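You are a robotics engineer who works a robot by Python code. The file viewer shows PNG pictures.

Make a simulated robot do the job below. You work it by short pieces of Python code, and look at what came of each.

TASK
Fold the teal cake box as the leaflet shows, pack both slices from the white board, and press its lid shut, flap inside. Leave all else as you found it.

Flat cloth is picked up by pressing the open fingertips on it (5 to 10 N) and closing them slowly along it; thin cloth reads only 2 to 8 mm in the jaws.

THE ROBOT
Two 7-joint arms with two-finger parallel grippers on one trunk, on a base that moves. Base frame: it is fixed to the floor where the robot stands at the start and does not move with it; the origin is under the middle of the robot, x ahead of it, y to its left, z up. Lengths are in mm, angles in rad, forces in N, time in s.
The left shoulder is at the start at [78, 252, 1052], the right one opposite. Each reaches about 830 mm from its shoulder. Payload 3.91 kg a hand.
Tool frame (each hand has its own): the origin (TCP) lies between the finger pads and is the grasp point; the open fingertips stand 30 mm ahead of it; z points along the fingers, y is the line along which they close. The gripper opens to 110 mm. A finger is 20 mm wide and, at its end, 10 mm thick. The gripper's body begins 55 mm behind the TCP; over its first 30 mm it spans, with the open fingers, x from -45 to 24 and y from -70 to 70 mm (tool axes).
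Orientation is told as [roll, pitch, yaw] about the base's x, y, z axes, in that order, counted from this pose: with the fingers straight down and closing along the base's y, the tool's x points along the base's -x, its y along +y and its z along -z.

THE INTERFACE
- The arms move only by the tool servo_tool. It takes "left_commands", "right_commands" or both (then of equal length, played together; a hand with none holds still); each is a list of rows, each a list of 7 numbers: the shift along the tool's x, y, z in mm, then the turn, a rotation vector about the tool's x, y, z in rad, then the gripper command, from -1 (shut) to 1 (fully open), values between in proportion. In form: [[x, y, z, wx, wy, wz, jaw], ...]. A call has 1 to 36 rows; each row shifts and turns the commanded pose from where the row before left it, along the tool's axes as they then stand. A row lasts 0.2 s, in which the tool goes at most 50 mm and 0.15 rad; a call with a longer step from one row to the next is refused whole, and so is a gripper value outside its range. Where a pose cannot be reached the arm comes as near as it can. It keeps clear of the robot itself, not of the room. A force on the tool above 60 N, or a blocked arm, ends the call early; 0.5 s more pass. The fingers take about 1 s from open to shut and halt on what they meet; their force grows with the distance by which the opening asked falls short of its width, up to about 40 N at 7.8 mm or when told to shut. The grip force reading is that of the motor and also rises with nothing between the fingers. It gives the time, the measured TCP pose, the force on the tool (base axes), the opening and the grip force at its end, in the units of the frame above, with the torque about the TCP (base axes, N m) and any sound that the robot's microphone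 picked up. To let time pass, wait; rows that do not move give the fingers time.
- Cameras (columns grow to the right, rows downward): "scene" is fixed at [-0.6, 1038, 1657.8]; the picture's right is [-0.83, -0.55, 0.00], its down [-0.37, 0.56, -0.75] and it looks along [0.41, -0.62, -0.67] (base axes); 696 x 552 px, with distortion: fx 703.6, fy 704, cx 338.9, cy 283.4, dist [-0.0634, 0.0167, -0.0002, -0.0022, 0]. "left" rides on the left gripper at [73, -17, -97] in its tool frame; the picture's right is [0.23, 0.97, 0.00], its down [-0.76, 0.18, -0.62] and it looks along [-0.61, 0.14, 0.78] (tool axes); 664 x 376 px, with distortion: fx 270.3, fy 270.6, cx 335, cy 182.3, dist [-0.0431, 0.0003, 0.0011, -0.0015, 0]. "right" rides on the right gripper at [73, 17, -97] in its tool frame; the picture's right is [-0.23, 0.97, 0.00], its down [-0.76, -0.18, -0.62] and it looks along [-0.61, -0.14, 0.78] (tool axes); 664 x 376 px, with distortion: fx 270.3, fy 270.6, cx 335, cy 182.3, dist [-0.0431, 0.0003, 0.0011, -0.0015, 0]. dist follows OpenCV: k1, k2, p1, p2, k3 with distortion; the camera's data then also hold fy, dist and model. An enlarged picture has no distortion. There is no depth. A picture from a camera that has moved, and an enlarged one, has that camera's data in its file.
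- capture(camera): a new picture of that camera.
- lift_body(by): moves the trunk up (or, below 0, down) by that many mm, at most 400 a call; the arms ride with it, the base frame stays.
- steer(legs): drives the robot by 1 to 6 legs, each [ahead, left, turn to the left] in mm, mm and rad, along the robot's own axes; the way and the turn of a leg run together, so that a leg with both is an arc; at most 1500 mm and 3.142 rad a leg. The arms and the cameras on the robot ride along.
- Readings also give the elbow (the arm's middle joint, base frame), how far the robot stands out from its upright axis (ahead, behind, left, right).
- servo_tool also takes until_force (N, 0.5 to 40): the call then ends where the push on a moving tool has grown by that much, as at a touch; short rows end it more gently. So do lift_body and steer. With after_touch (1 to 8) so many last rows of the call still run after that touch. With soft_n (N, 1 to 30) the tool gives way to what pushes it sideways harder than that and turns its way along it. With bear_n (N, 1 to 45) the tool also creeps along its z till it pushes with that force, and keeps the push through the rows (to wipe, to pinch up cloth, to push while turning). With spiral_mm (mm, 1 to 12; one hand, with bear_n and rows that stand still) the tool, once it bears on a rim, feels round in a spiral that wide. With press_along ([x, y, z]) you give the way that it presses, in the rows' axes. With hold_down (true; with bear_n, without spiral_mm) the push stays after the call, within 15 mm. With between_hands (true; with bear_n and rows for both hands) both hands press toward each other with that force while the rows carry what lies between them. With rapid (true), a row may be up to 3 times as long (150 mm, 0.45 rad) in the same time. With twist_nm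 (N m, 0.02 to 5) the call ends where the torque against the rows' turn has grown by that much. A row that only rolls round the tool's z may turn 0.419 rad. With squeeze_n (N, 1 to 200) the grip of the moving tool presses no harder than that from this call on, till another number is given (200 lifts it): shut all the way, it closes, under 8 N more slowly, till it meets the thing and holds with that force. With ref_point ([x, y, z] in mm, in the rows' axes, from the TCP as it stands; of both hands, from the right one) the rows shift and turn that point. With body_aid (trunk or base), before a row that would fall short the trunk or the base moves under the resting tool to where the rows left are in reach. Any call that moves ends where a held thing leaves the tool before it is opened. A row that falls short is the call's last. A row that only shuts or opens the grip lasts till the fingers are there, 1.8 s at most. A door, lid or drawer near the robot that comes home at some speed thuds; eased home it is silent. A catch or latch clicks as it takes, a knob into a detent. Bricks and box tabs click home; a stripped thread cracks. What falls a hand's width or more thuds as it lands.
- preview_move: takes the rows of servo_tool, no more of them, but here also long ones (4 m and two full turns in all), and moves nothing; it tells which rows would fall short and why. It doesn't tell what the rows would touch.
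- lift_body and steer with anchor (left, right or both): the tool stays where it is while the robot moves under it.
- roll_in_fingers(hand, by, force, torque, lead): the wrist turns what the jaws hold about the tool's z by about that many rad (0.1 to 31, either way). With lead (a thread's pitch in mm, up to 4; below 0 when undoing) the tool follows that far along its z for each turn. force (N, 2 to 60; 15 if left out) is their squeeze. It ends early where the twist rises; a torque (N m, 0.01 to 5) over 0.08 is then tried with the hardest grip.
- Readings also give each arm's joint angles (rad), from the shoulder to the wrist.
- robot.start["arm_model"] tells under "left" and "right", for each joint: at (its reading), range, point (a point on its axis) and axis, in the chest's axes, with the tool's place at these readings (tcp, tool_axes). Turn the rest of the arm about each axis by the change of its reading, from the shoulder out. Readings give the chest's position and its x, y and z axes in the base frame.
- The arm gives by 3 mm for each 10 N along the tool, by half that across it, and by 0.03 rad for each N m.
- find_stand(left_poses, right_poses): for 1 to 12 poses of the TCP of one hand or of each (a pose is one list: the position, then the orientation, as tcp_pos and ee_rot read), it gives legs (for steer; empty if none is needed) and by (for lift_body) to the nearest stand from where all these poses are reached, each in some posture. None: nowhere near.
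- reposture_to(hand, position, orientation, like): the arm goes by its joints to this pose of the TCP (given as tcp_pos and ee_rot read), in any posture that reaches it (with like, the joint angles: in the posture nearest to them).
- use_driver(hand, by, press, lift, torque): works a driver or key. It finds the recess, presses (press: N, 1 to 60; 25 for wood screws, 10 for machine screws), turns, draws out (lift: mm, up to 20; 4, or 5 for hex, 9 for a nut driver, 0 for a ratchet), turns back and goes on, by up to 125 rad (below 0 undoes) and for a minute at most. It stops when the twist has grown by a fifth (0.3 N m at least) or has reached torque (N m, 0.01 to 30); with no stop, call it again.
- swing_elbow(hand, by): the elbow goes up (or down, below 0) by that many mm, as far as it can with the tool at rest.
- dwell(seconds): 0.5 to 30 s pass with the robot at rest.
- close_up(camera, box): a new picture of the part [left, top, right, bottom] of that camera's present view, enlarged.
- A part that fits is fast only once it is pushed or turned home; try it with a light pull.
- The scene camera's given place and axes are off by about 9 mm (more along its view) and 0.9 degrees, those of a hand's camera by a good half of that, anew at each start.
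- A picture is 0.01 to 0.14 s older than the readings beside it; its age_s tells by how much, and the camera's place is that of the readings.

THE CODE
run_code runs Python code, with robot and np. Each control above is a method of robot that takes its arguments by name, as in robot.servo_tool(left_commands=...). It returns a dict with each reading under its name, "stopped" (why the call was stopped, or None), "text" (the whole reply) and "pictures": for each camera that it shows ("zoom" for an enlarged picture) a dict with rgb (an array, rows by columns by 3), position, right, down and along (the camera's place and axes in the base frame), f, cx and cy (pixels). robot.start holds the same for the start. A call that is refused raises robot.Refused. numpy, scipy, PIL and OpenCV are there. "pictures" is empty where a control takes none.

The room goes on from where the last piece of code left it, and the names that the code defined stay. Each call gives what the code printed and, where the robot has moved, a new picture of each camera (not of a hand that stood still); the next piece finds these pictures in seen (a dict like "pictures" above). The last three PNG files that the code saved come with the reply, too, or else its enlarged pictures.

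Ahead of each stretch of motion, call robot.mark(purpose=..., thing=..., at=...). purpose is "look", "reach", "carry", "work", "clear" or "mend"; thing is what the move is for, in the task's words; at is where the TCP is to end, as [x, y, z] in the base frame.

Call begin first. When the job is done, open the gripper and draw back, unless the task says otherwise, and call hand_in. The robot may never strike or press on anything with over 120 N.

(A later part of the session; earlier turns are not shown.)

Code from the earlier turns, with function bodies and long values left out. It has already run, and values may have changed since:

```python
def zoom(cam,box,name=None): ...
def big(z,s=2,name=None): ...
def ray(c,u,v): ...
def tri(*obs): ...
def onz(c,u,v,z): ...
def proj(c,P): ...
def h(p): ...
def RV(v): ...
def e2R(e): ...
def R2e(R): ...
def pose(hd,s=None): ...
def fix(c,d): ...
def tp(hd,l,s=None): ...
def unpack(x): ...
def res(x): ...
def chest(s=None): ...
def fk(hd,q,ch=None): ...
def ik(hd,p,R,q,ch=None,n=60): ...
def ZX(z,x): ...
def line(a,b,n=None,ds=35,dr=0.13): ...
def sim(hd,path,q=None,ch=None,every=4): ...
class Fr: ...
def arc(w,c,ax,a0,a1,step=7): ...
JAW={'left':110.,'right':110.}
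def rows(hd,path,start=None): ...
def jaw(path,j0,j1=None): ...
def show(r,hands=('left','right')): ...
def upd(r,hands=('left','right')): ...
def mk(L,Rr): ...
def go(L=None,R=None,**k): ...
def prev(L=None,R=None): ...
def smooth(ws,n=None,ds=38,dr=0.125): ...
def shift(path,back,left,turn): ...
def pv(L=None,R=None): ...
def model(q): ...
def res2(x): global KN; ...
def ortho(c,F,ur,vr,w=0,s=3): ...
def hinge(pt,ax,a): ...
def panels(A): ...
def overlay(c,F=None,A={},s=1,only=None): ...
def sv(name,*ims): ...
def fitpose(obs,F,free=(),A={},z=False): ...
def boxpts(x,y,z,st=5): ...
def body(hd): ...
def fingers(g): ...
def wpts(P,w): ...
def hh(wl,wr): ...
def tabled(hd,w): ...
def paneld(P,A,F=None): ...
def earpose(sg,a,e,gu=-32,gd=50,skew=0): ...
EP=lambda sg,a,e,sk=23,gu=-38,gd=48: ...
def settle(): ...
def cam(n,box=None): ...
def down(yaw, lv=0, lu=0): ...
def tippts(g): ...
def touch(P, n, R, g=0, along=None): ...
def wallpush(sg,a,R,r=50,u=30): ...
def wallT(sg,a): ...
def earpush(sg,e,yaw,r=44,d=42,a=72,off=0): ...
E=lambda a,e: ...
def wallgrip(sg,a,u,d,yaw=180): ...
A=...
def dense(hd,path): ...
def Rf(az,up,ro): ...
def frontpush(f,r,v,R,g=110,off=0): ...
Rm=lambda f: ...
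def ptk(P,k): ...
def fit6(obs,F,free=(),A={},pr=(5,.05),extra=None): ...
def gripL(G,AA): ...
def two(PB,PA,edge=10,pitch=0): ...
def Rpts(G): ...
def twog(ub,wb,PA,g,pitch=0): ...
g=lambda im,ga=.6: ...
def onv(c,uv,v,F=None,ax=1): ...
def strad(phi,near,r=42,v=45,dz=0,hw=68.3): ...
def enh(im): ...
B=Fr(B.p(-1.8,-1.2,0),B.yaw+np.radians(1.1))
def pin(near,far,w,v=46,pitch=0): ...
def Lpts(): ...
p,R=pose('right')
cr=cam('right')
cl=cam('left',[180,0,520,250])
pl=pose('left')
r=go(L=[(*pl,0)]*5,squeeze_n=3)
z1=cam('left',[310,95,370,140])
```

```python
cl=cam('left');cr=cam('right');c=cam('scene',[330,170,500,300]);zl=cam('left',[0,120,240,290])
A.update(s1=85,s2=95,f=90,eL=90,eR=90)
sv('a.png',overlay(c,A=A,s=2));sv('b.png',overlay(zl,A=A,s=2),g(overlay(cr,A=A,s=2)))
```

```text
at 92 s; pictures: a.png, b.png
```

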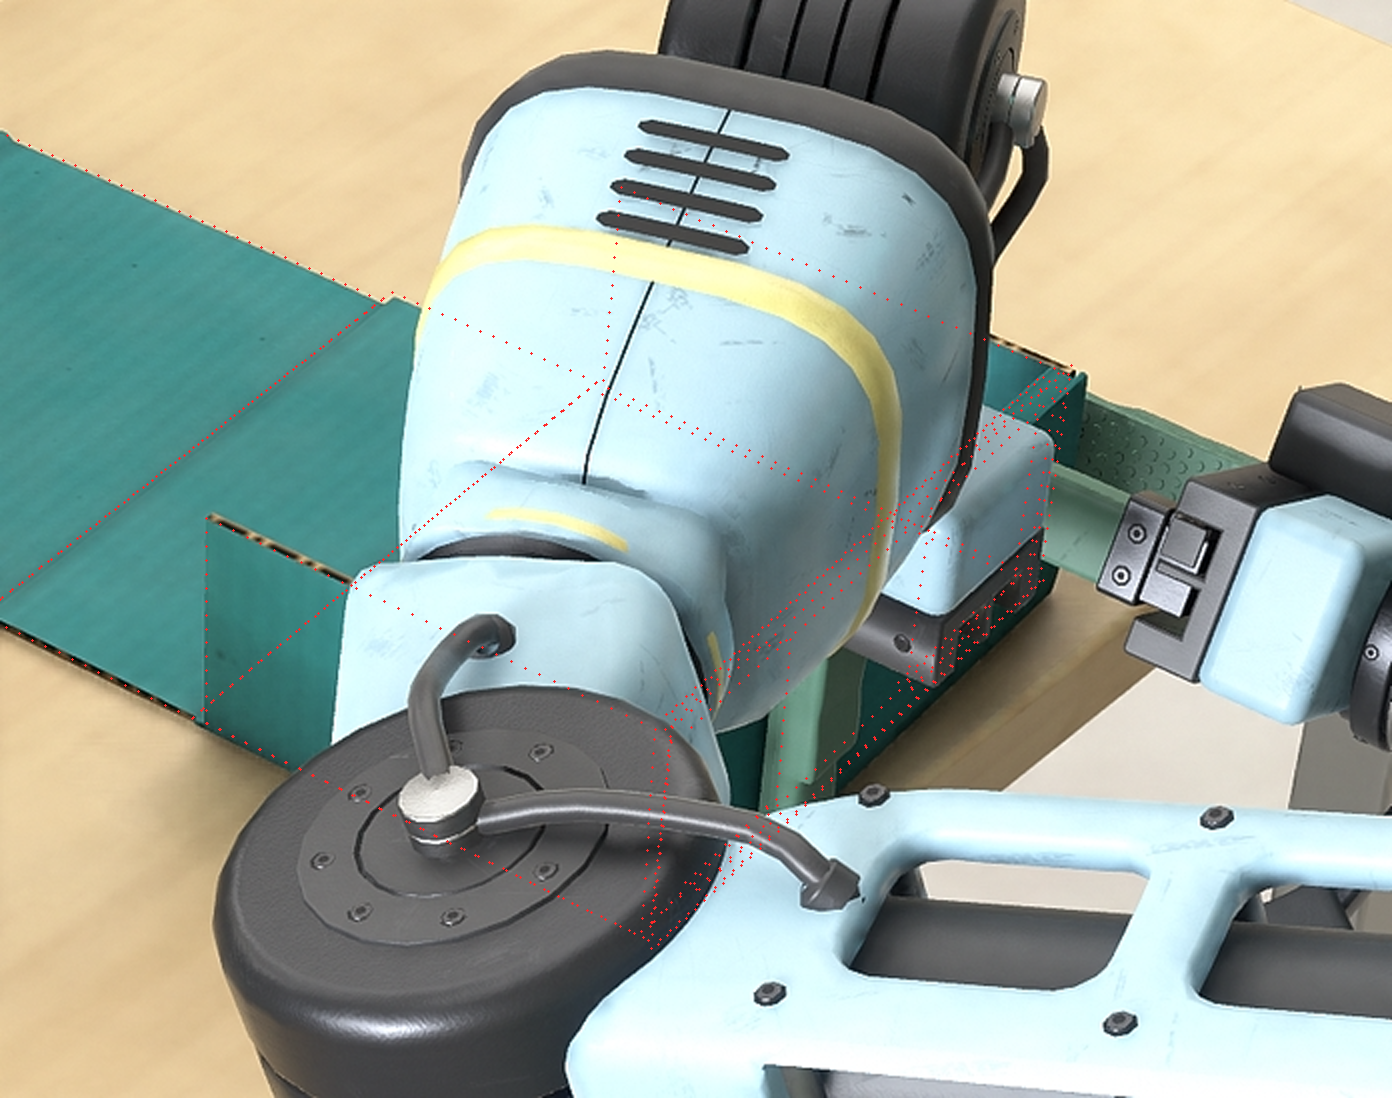

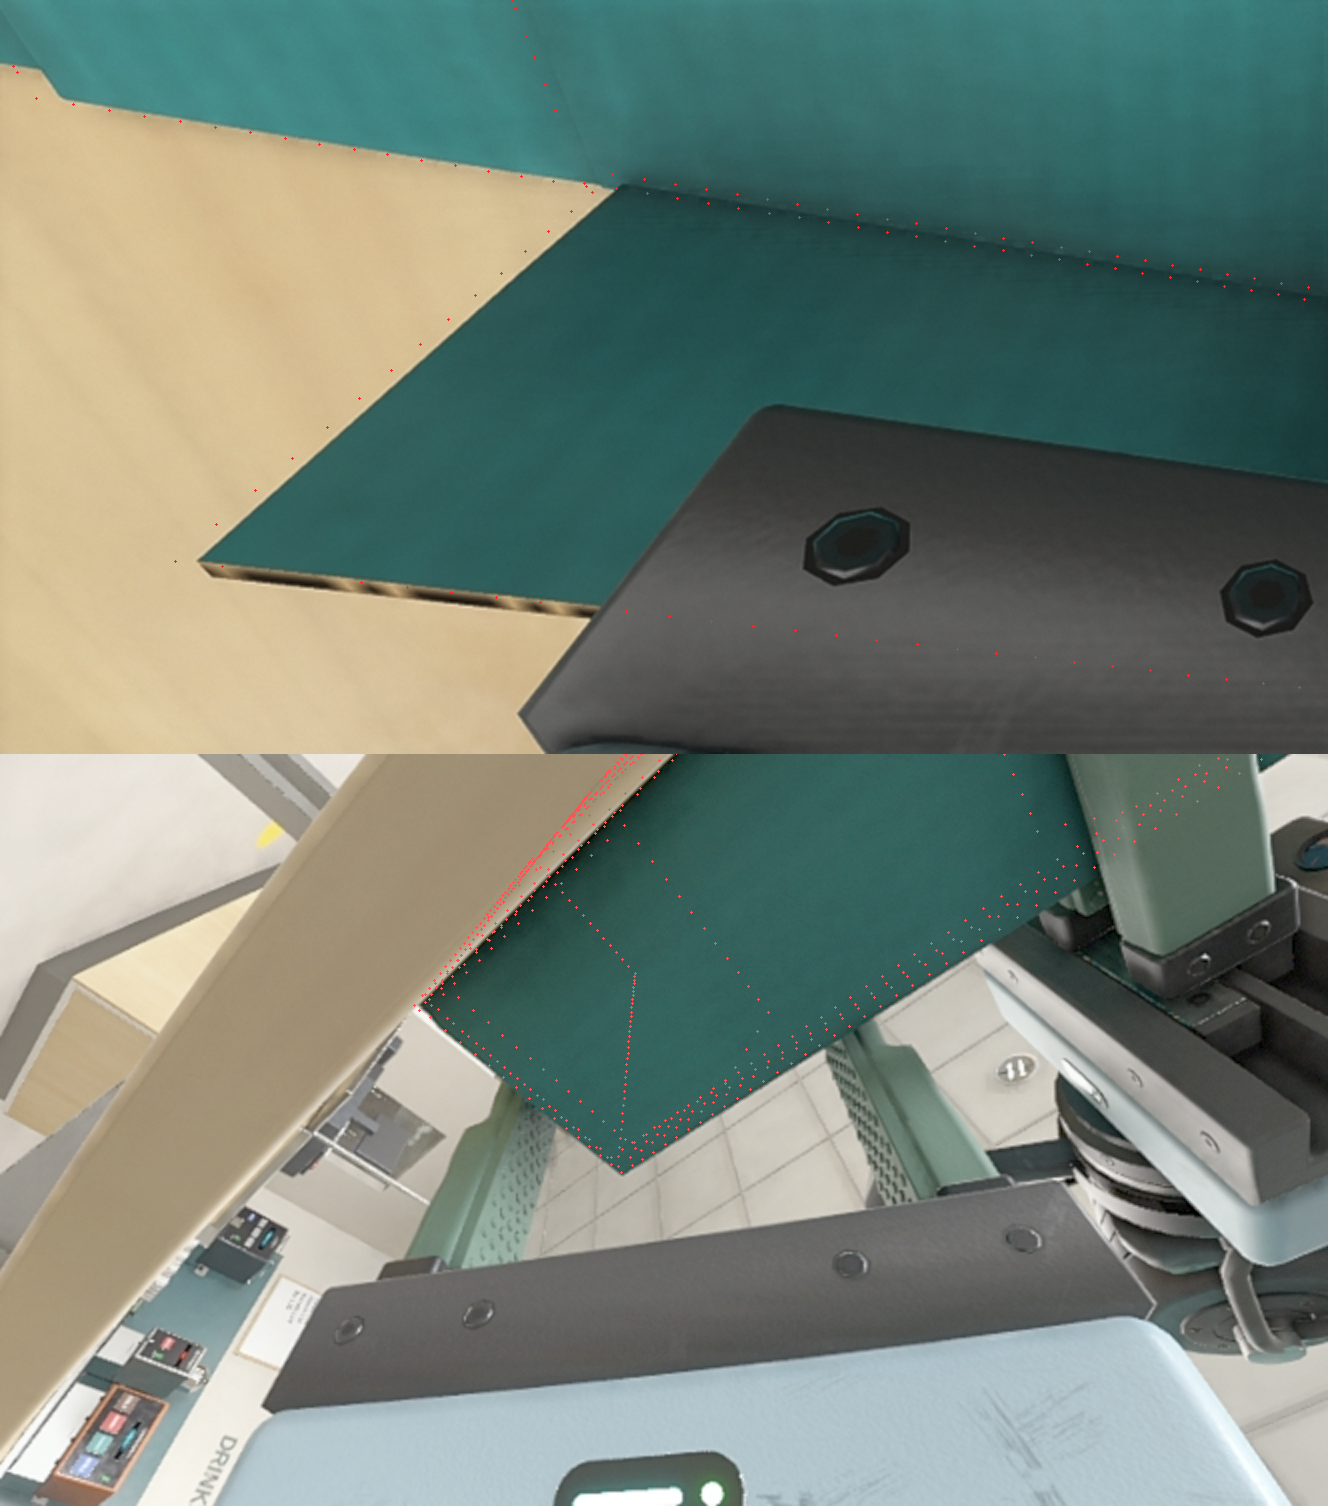

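```python
p,R=pose('right')
r=go(R=[(p,R,80)]*8,bear_n=33,press_along=[float(a) for a in R.T@[0,0,-1]],hold_down=True);settle()
z1=cam('left',[310,95,370,140])
sv('a.png',enh(overlay(z1,A=A,s=2,only=('slotL',))));Rpts(B);Lpts()
```

```text
t 94.2 stopped None {'left_mean force': [3.82, -0.69, -0.23], 'right_mean force': [-0.96, -1.93, 29.9], 'right_still pressing with': 33, "right joints allow a turn about the tool's z of": [1.571, -5.934]}
  left [438.7, 42.2, 779.2] box [ 0.5 49.2 37.1] F [3.8, -0.3, -0.1] T [-0.03, 0.01, 0.05] w 9.8 4.9 q [1.81, 0.37, -1.37, 1.63, -1.88, 1.66, -0.28] el [351.5, 339.7, 952.3]
  right [418.2, -68.9, 800.5] box [ -9.5 -63.3  58.4] F [-1.6, -1.4, 33.0] T [1.28, -0.44, 0.02] w 81.3 7.3 q [0.85, 0.31, -1.03, 1.96, -1.05, -1.04, 1.78] el [43.7, -296.8, 742.9]
  err right [-0.9  0.4 -1.5] 0.028
B top [ 20.5 -29.6  86.6] B bot [ 21.  -20.5  68.9] A top [  23.2 -101.8   49.4] A bot [ 23.6 -92.7  31.6]
L pads [array([-5.1, 47. ,  7.9]), array([-5.2, 46.8, 67.9]), array([ 4.7, 47. ,  7.9]), array([ 4.6, 46.8, 67.9])] [ 0.1 -0.   0.1]
at 94 s; pictures: scene, a.png
```

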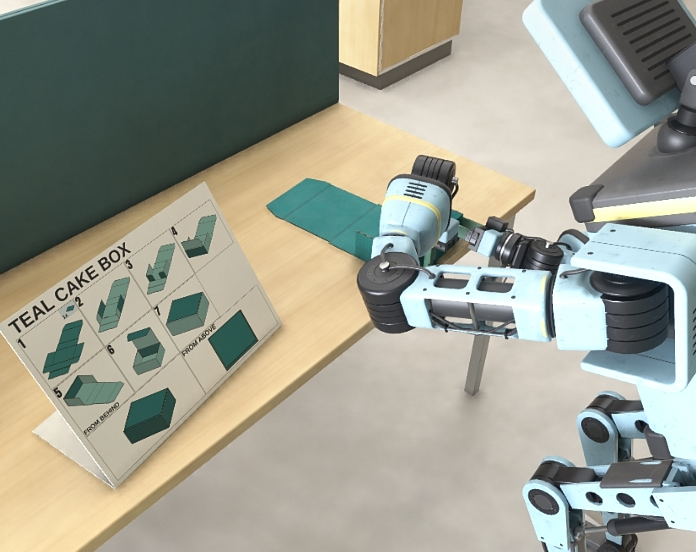

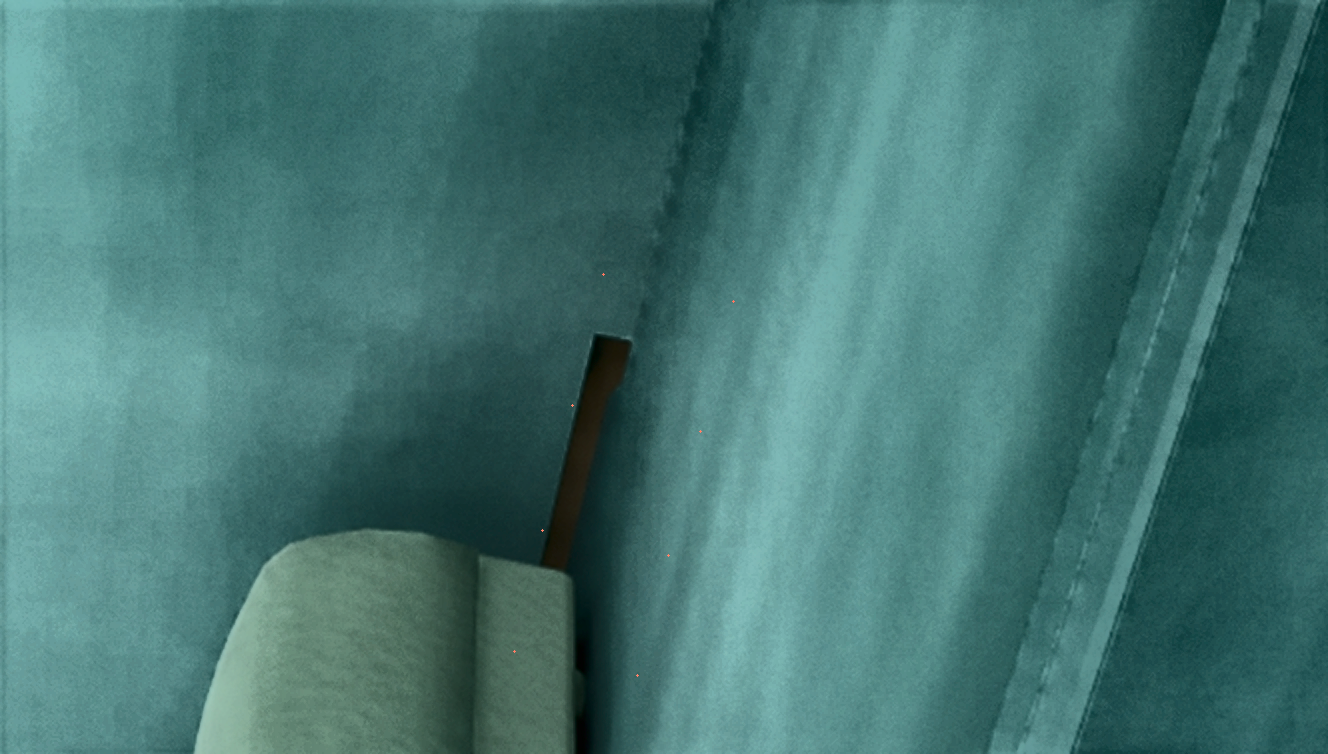

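```python
uv=proj(cam('scene'),B.p(2,-88,66))[0]
c1=cam('scene',[uv[0]-10,uv[1]-8,uv[0]+10,uv[1]+8]);c2=cam('right',[280,185,350,225]);c3=cam('left',[330,40,440,110]);c4=cam('right',[390,110,460,170])
sv('a.png',g(big(c1)));sv('b.png',g(big(c2),.45),g(big(c4),.45));sv('c.png',enh(big(c3)))
print(robot.capture(camera='scene')['text'])
```

```text
taken
at 94 s; pictures: a.png, b.png, c.png
```

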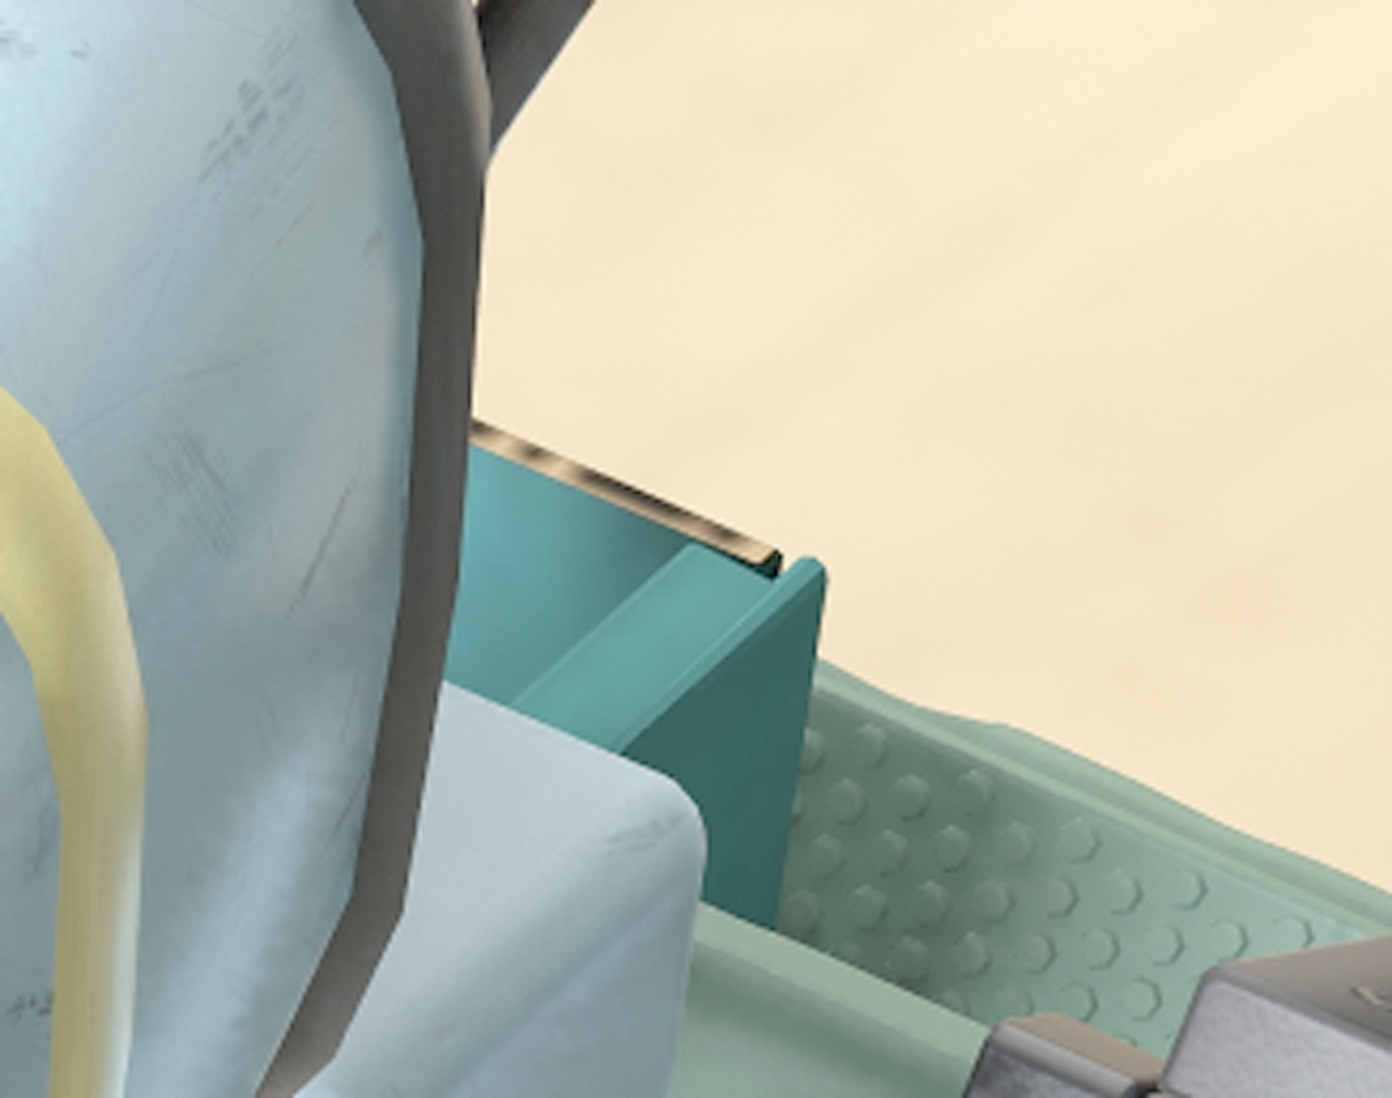

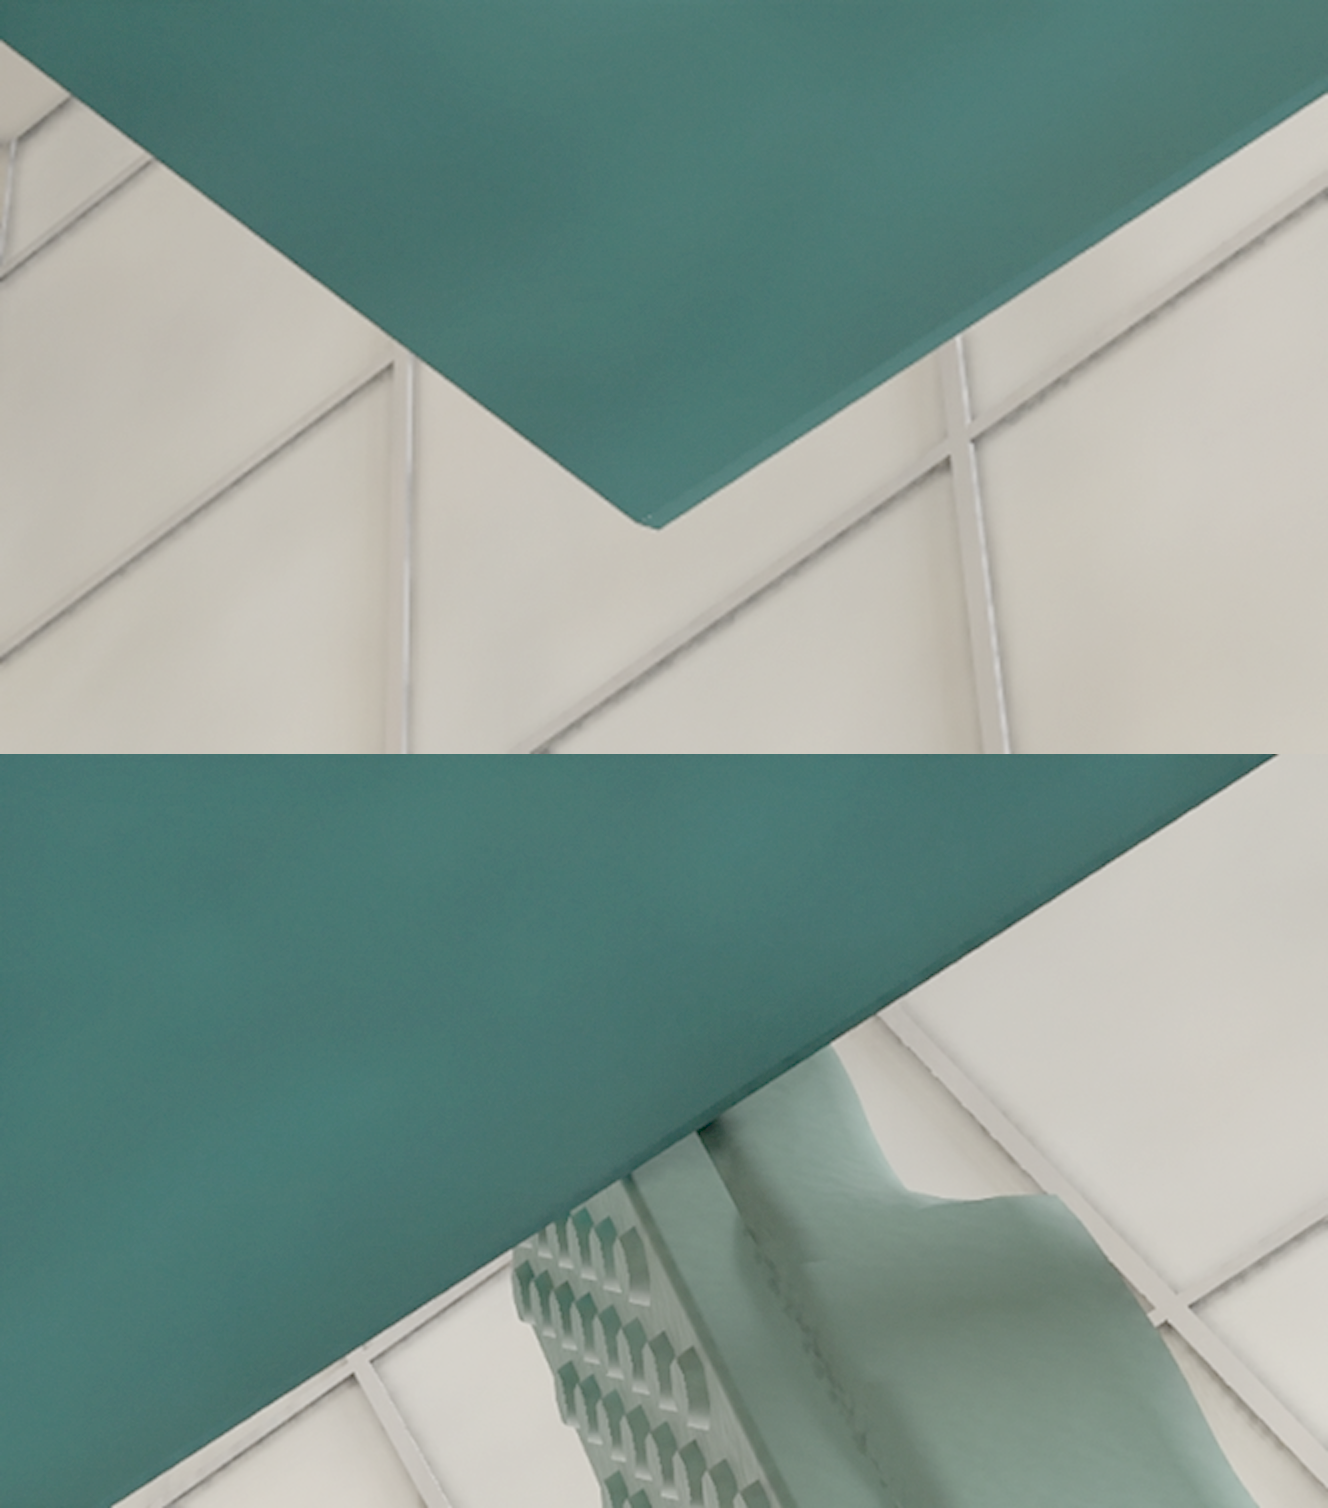

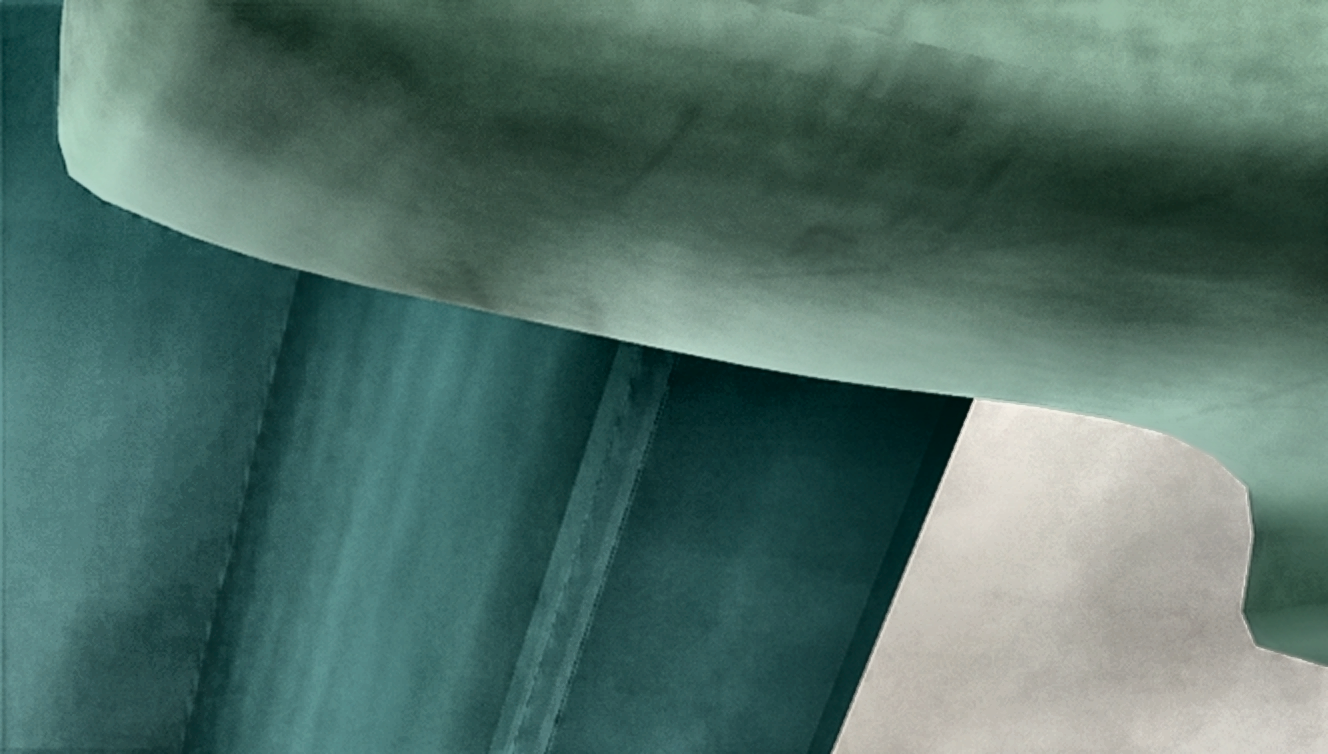

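```python
def still(hd,n,j,**k):
    JAW[hd]=j;return upd(robot.servo_tool(**{hd+'_commands':[[0,0,0,0,0,0,j/55-1]]*n},**k))
r=still('left',4,0,squeeze_n=25)
r=still('left',3,0,squeeze_n=3)
za=cam('left',[310,95,370,140])
p,R=pose('right')
r=still('right',8,80,bear_n=1,press_along=[float(a) for a in R.T@[0,0,-1]],hold_down=True)
r=upd(robot.dwell(seconds=1));settle()
z1=cam('left',[310,95,370,140]);c1=cam('scene',[uv[0]-10,uv[1]-8,uv[0]+10,uv[1]+8])
sv('a.png',enh(big(za)),enh(big(z1)));sv('b.png',g(big(c1))[300:900,300:1100]);Rpts(B);Lpts()
```

```text
t 95.1 stopped None {'left_mean force': [3.06, 0.79, 0.18], 'right_mean force': [-0.35, -1.68, 32.43], 'right_still pressing with': 33, "left joints allow a turn about the tool's z of": [2.618, -3.491]}
  left [438.7, 42.2, 779.2] box [ 0.5 49.2 37.1] F [1.9, 0.0, 0.3] T [-0.03, -0.05, 0.04] w 9.2 22.1 q [1.81, 0.37, -1.37, 1.63, -1.88, 1.66, -0.28] el [351.2, 337.1, 952.5]
  right [418.2, -68.9, 800.5] box [ -9.5 -63.3  58.4] F [-0.3, -1.3, 32.0] T [1.25, -0.46, 0.02] w 81.3 6.5 q [0.85, 0.31, -1.03, 1.96, -1.05, -1.04, 1.78] el [43.7, -296.8, 742.9]
t 95.8 stopped None {'left_mean force': [2.52, 1.33, -0.19], 'right_mean force': [-0.21, -1.64, 32.31], 'right_still pressing with': 33, "left joints allow a turn about the tool's z of": [2.618, -3.491]}
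  left [438.7, 42.1, 779.2] box [ 0.5 49.1 37.1] F [3.0, 1.1, 0.0] T [-0.04, -0.02, 0.07] w 9.6 5.5 q [1.81, 0.37, -1.37, 1.63, -1.88, 1.66, -0.29] el [349.6, 337.8, 954.4]
  right [418.3, -68.9, 800.4] box [ -9.4 -63.3  58.3] F [0.5, -2.1, 32.3] T [1.24, -0.48, -0.04] w 81.3 7.1 q [0.85, 0.31, -1.03, 1.96, -1.05, -1.04, 1.78] el [43.7, -296.8, 742.9]
t 97.7 stopped None {'left_mean force': [0.49, 2.24, -0.04], 'right_mean force': [-0.1, -1.76, 7.7], 'right_still pressing with': 1, "right joints allow a turn about the tool's z of": [1.745, -5.934]}
  left [438.4, 40.9, 779.9] box [ 0.3 47.9 37.8] F [-1.2, 0.2, 0.2] T [-0.02, -0.02, 0.04] w 9.6 5.9 q [1.81, 0.37, -1.37, 1.63, -1.88, 1.66, -0.29] el [354.2, 336.0, 954.2]
  right [418.7, -68.6, 805.5] box [ -9.  -63.   63.4] F [0.1, -1.0, 1.1] T [0.11, -0.05, -0.01] w 79.7 0.3 q [0.85, 0.3, -1.02, 1.99, -0.99, -1.06, 1.67] el [47.0, -294.9, 744.7]
t 98.7 stopped None {'left_mean force': [0.04, -0.23, -0.21], 'right_mean force': [-0.04, -0.11, 1.33], 'right_still pressing with': 1}
  left [438.4, 41.0, 779.8] box [ 0.3 48.  37.7] F [-0.2, 0.1, -0.1] T [-0.02, 0.0, 0.0] w 9.6 5.6 q [1.81, 0.37, -1.37, 1.63, -1.88, 1.66, -0.29] el [355.9, 339.1, 949.8]
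  right [418.7, -68.4, 805.5] box [ -9.  -62.8  63.4] F [0.3, 0.6, -0.2] T [0.03, -0.02, 0.02] w 79.7 0.3 q [0.85, 0.3, -1.02, 1.99, -0.99, -1.06, 1.67] el [47.0, -294.9, 744.7]
B top [ 21.7 -29.4  87.7] B bot [ 21.6 -21.1  69.5] A top [  22.9 -101.9   54.6] A bot [ 22.7 -93.6  36.4]
L pads [array([-3.7, 47.2,  8.4]), array([-3.7, 47.2, 68.4]), array([ 5.9, 47.2,  8.4]), array([ 5.9, 47.1, 68.4])] [ 0.  -0.  -0.1]
at 99 s; pictures: scene, right, a.png, b.png
```

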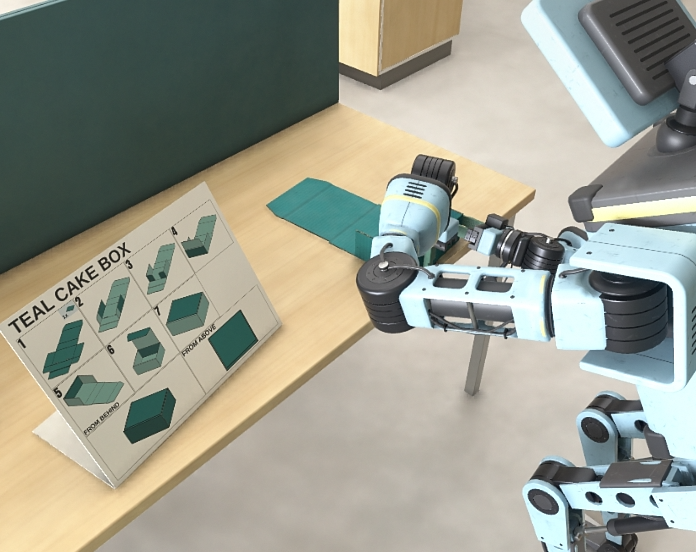

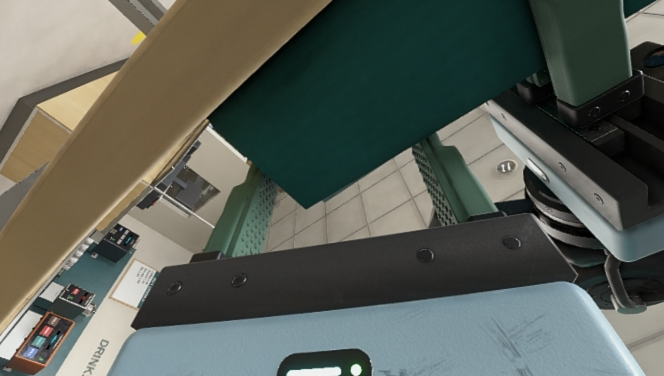

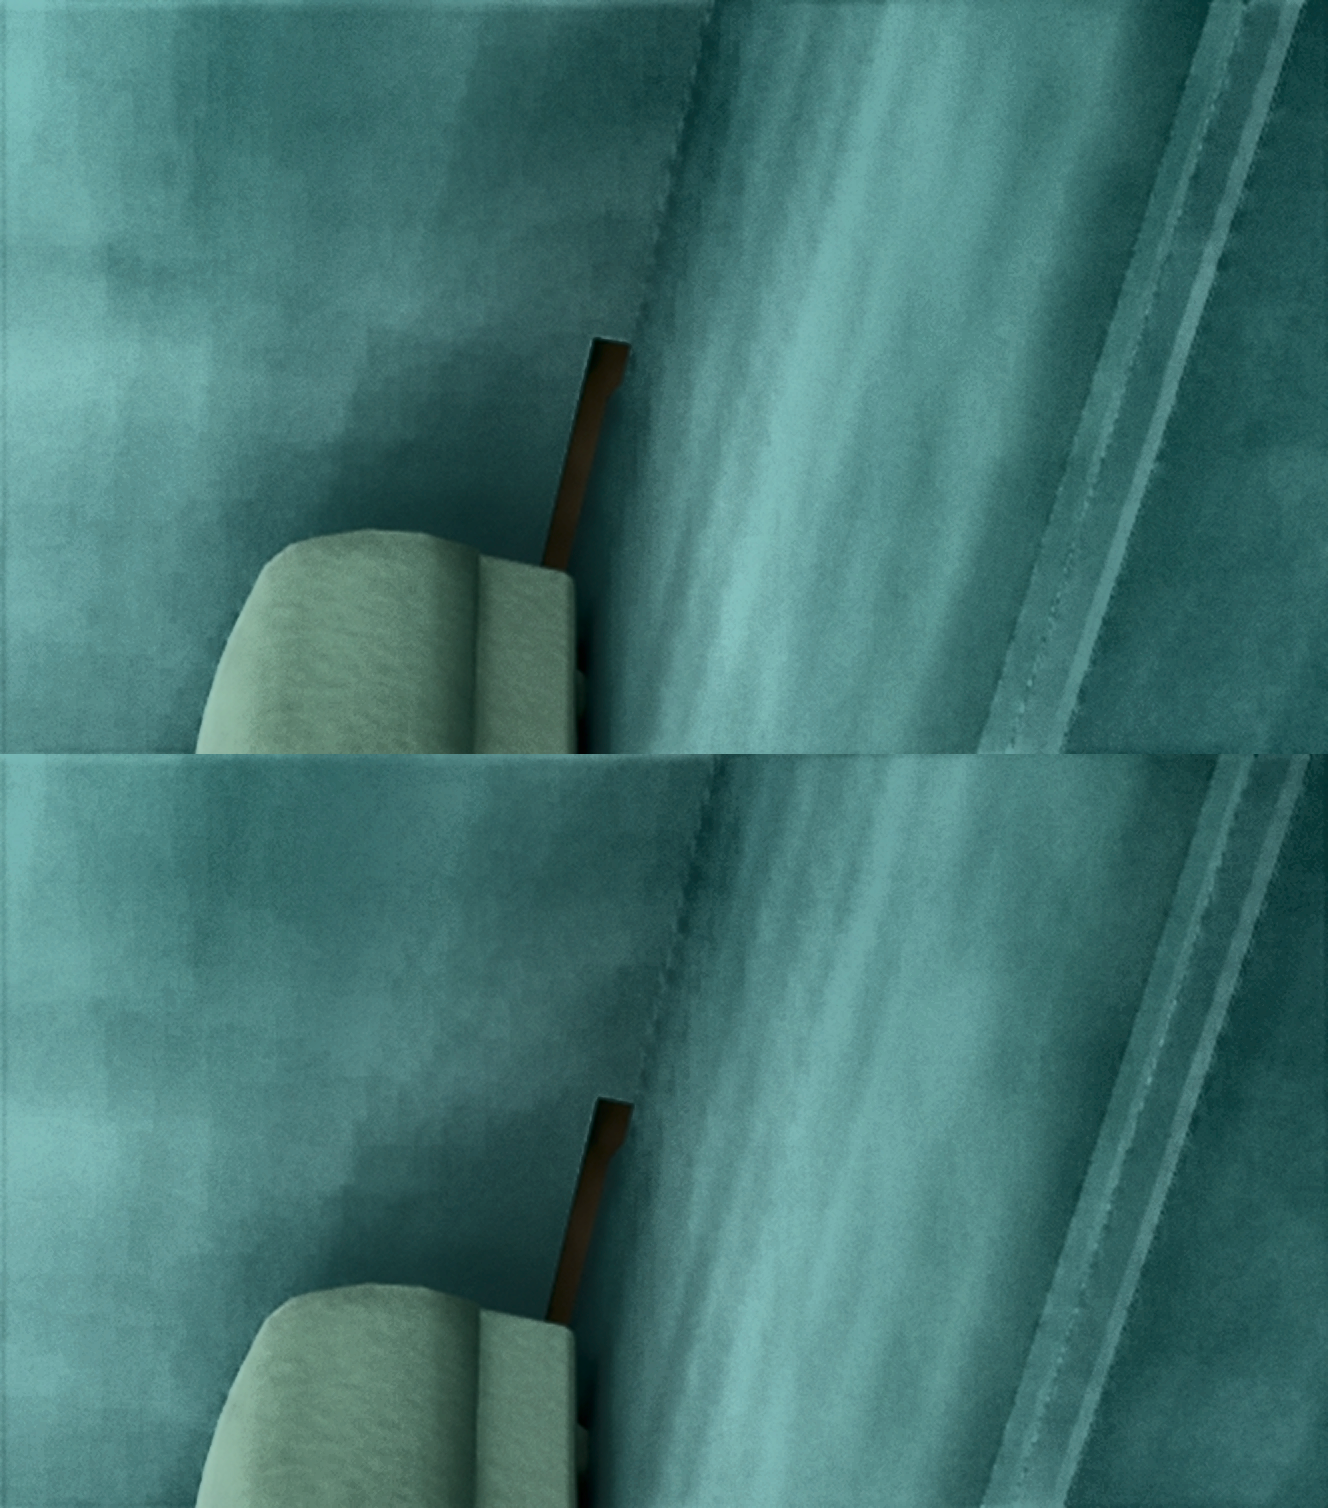

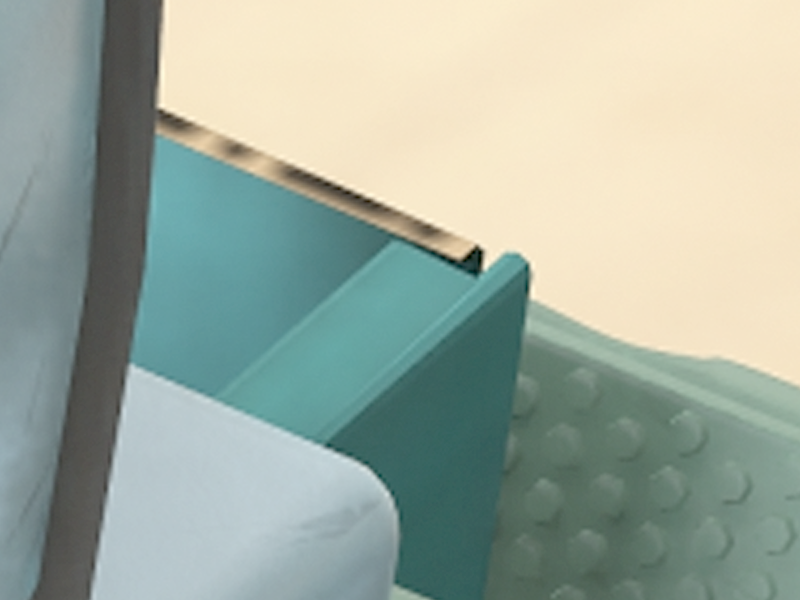

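```python
r=still('left',4,17);r=upd(robot.dwell(seconds=1));settle()
z1=cam('left',[310,95,370,140]);c1=cam('scene',[uv[0]-10,uv[1]-8,uv[0]+10,uv[1]+8]);z2=cam('left',[200,0,480,240])
sv('a.png',enh(big(z1)),g(big(z2)));sv('b.png',g(big(c1))[300:900,300:1100]);Rpts(B);Lpts()
```

```text
t 100.0 stopped None {'left_mean force': [0.2, -0.11, -0.18], 'right_mean force': [0.06, 0.11, 0.84], 'right_still pressing with': 1, "left joints allow a turn about the tool's z of": [2.618, -3.491]}
  left [438.4, 41.1, 779.9] box [ 0.3 48.1 37.8] F [0.0, -0.9, 0.7] T [0.03, -0.01, -0.01] w 17.5 0.1 q [1.81, 0.37, -1.37, 1.63, -1.88, 1.66, -0.29] el [355.9, 339.1, 949.8]
  right [418.7, -68.4, 805.3] box [ -9.  -62.8  63.2] F [-0.1, -1.1, 1.3] T [0.01, -0.03, -0.01] w 79.7 0.1 q [0.85, 0.3, -1.02, 1.99, -0.99, -1.06, 1.67] el [47.0, -294.9, 744.7]
t 101.0 stopped None {'left_mean force': [0.04, 0.03, 0.07], 'right_mean force': [-0.1, 0.11, 0.77], 'right_still pressing with': 1}
  left [438.4, 41.0, 779.8] box [ 0.3 48.  37.7] F [-0.1, -0.2, 0.5] T [-0.04, 0.04, -0.03] w 17.5 0.1 q [1.81, 0.37, -1.37, 1.63, -1.88, 1.66, -0.29] el [355.9, 339.1, 949.8]
  right [418.7, -68.4, 805.4] box [ -9.  -62.8  63.3] F [0.2, 0.4, 0.9] T [0.05, -0.05, -0.03] w 79.5 0.1 q [0.85, 0.3, -1.02, 1.99, -0.99, -1.06, 1.67] el [47.0, -294.9, 744.7]
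B top [ 21.7 -29.4  87.5] B bot [ 21.6 -21.1  69.3] A top [  22.9 -101.8   54.6] A bot [ 22.7 -93.5  36.4]
L pads [array([-8.7, 46.8,  8.5]), array([-8.7, 46.8, 68.5]), array([ 8.8, 46.7,  8.5]), array([ 8.8, 46.8, 68.5])] [-0.   0.  -0.2]
at 101 s; pictures: scene, left, a.png, b.png
```

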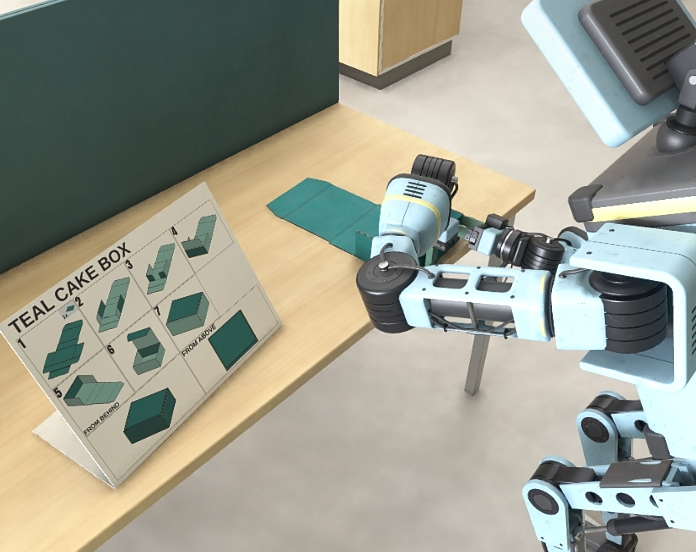

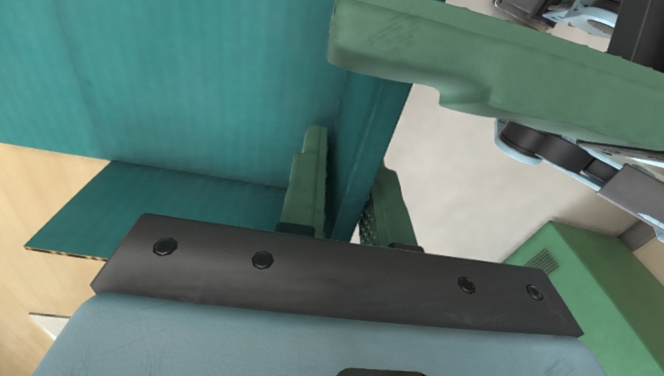

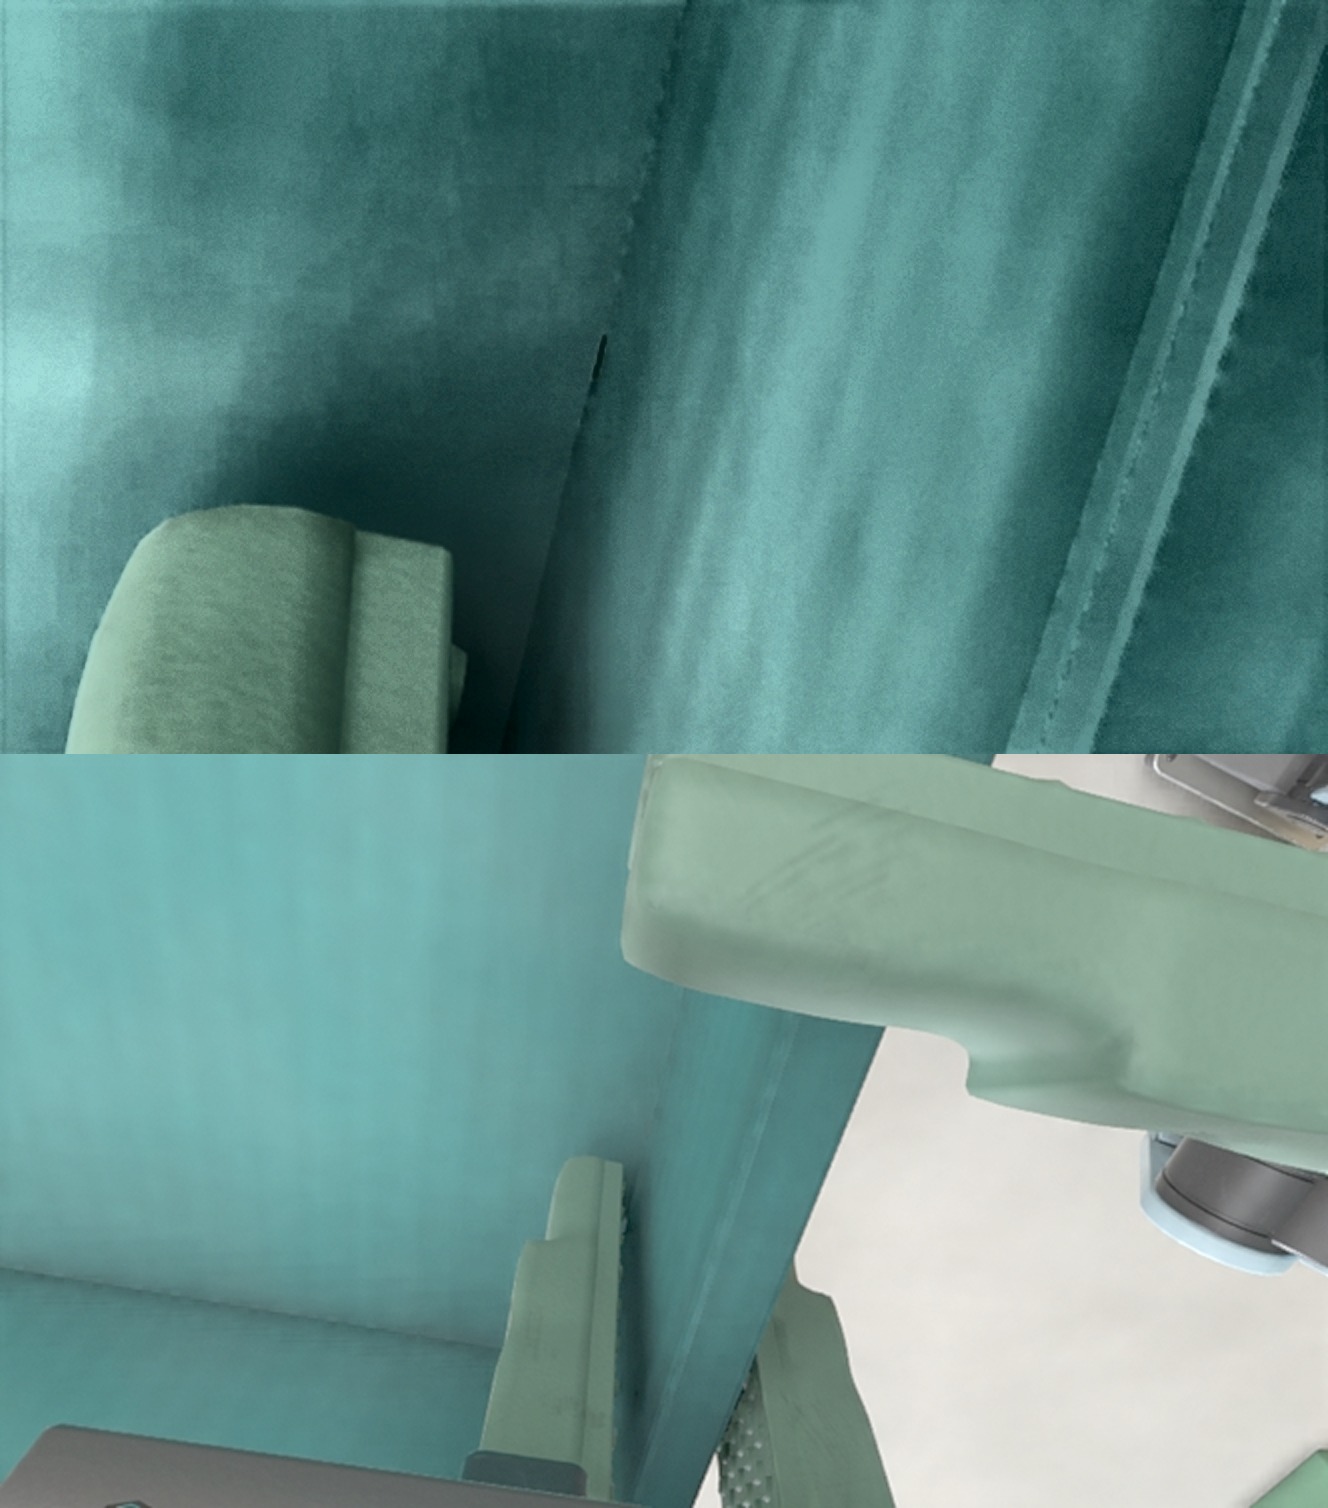

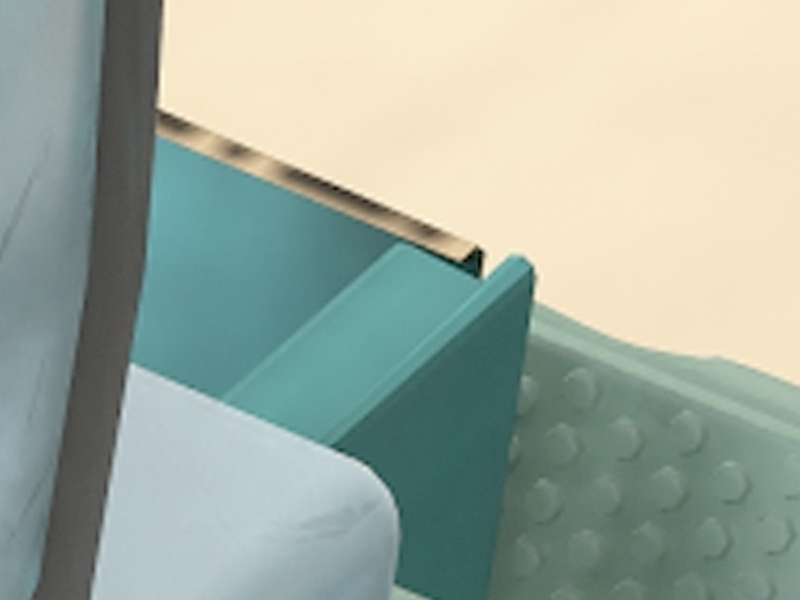

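```python
print(B.inv(z1['position']))
pr=pose('right')
P=jaw(arc(pr,B.p(3,-21,69),B.R[:,1],0,8,step=4),80);P+=[P[-1]]*7
r=go(R=P,bear_n=26,press_along=[float(a) for a in pr[1].T@RV(B.R[:,1]*np.radians(-6))@[0,0,-1]],hold_down=True)
r=upd(robot.dwell(seconds=1));settle()
z3=cam('left',[310,95,370,140]);c1=cam('scene',[uv[0]-10,uv[1]-8,uv[0]+10,uv[1]+8])
sv('a.png',enh(big(z3)),np.hstack([g(big(z,6))[900:1350,1600:2000] for z in (za,z1,z3)]));sv('b.png',g(big(c1))[300:900,300:1100]);Rpts(B);Lpts()
```

```text
[ 20.2 -27.1 136.8]
t 103.0 stopped None {'left_mean force': [0.32, -0.06, 0.02], 'right_mean force': [-0.63, -1.91, 24.48], 'right_still pressing with': 26, "right joints allow a turn about the tool's z of": [1.92, -5.934]}
  left [436.8, 41.8, 780.5] box [-1.4 48.6 38.4] F [0.3, -0.2, 0.7] T [0.0, 0.02, 0.03] w 17.5 0.0 q [1.81, 0.37, -1.37, 1.63, -1.88, 1.66, -0.29] el [355.9, 339.1, 949.8]
  right [416.7, -68.0, 801.9] box [-11.  -62.6  59.8] F [-0.1, -0.9, 26.4] T [1.02, -0.47, -0.05] w 81.0 5.2 q [0.85, 0.29, -0.99, 2.03, -0.84, -1.1, 1.58] el [47.1, -286.7, 745.8]
  err right [-2.5 -0.4 -3.8] 0.050
t 104.0 stopped None {'left_mean force': [-0.12, 0.04, 0.1], 'right_mean force': [-0.26, -1.77, 25.19], 'right_still pressing with': 26}
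  left [436.8, 41.8, 780.6] box [-1.4 48.6 38.5] F [0.6, -0.2, 0.1] T [-0.03, 0.0, -0.01] w 17.5 0.0 q [1.81, 0.37, -1.37, 1.63, -1.88, 1.66, -0.29] el [355.9, 339.1, 949.8]
  right [416.7, -67.9, 801.8] box [-11.  -62.5  59.7] F [0.5, -1.7, 25.6] T [0.98, -0.45, -0.02] w 81.0 5.0 q [0.85, 0.29, -0.99, 2.03, -0.84, -1.1, 1.58] el [47.1, -286.7, 745.8]
B top [ 22.4 -29.3  84.3] B bot [ 20.3 -20.3  66.6] A top [  20.1 -101.7   48.1] A bot [ 17.9 -92.7  30.3]
L pads [array([-9.3, 46.5,  8.3]), array([-9.4, 46.5, 68.3]), array([ 8.2, 46.4,  8.4]), array([ 8.1, 46.4, 68.4])] [ 0.  -0.1 -0.2]
at 104 s; pictures: scene, right, a.png, b.png
```

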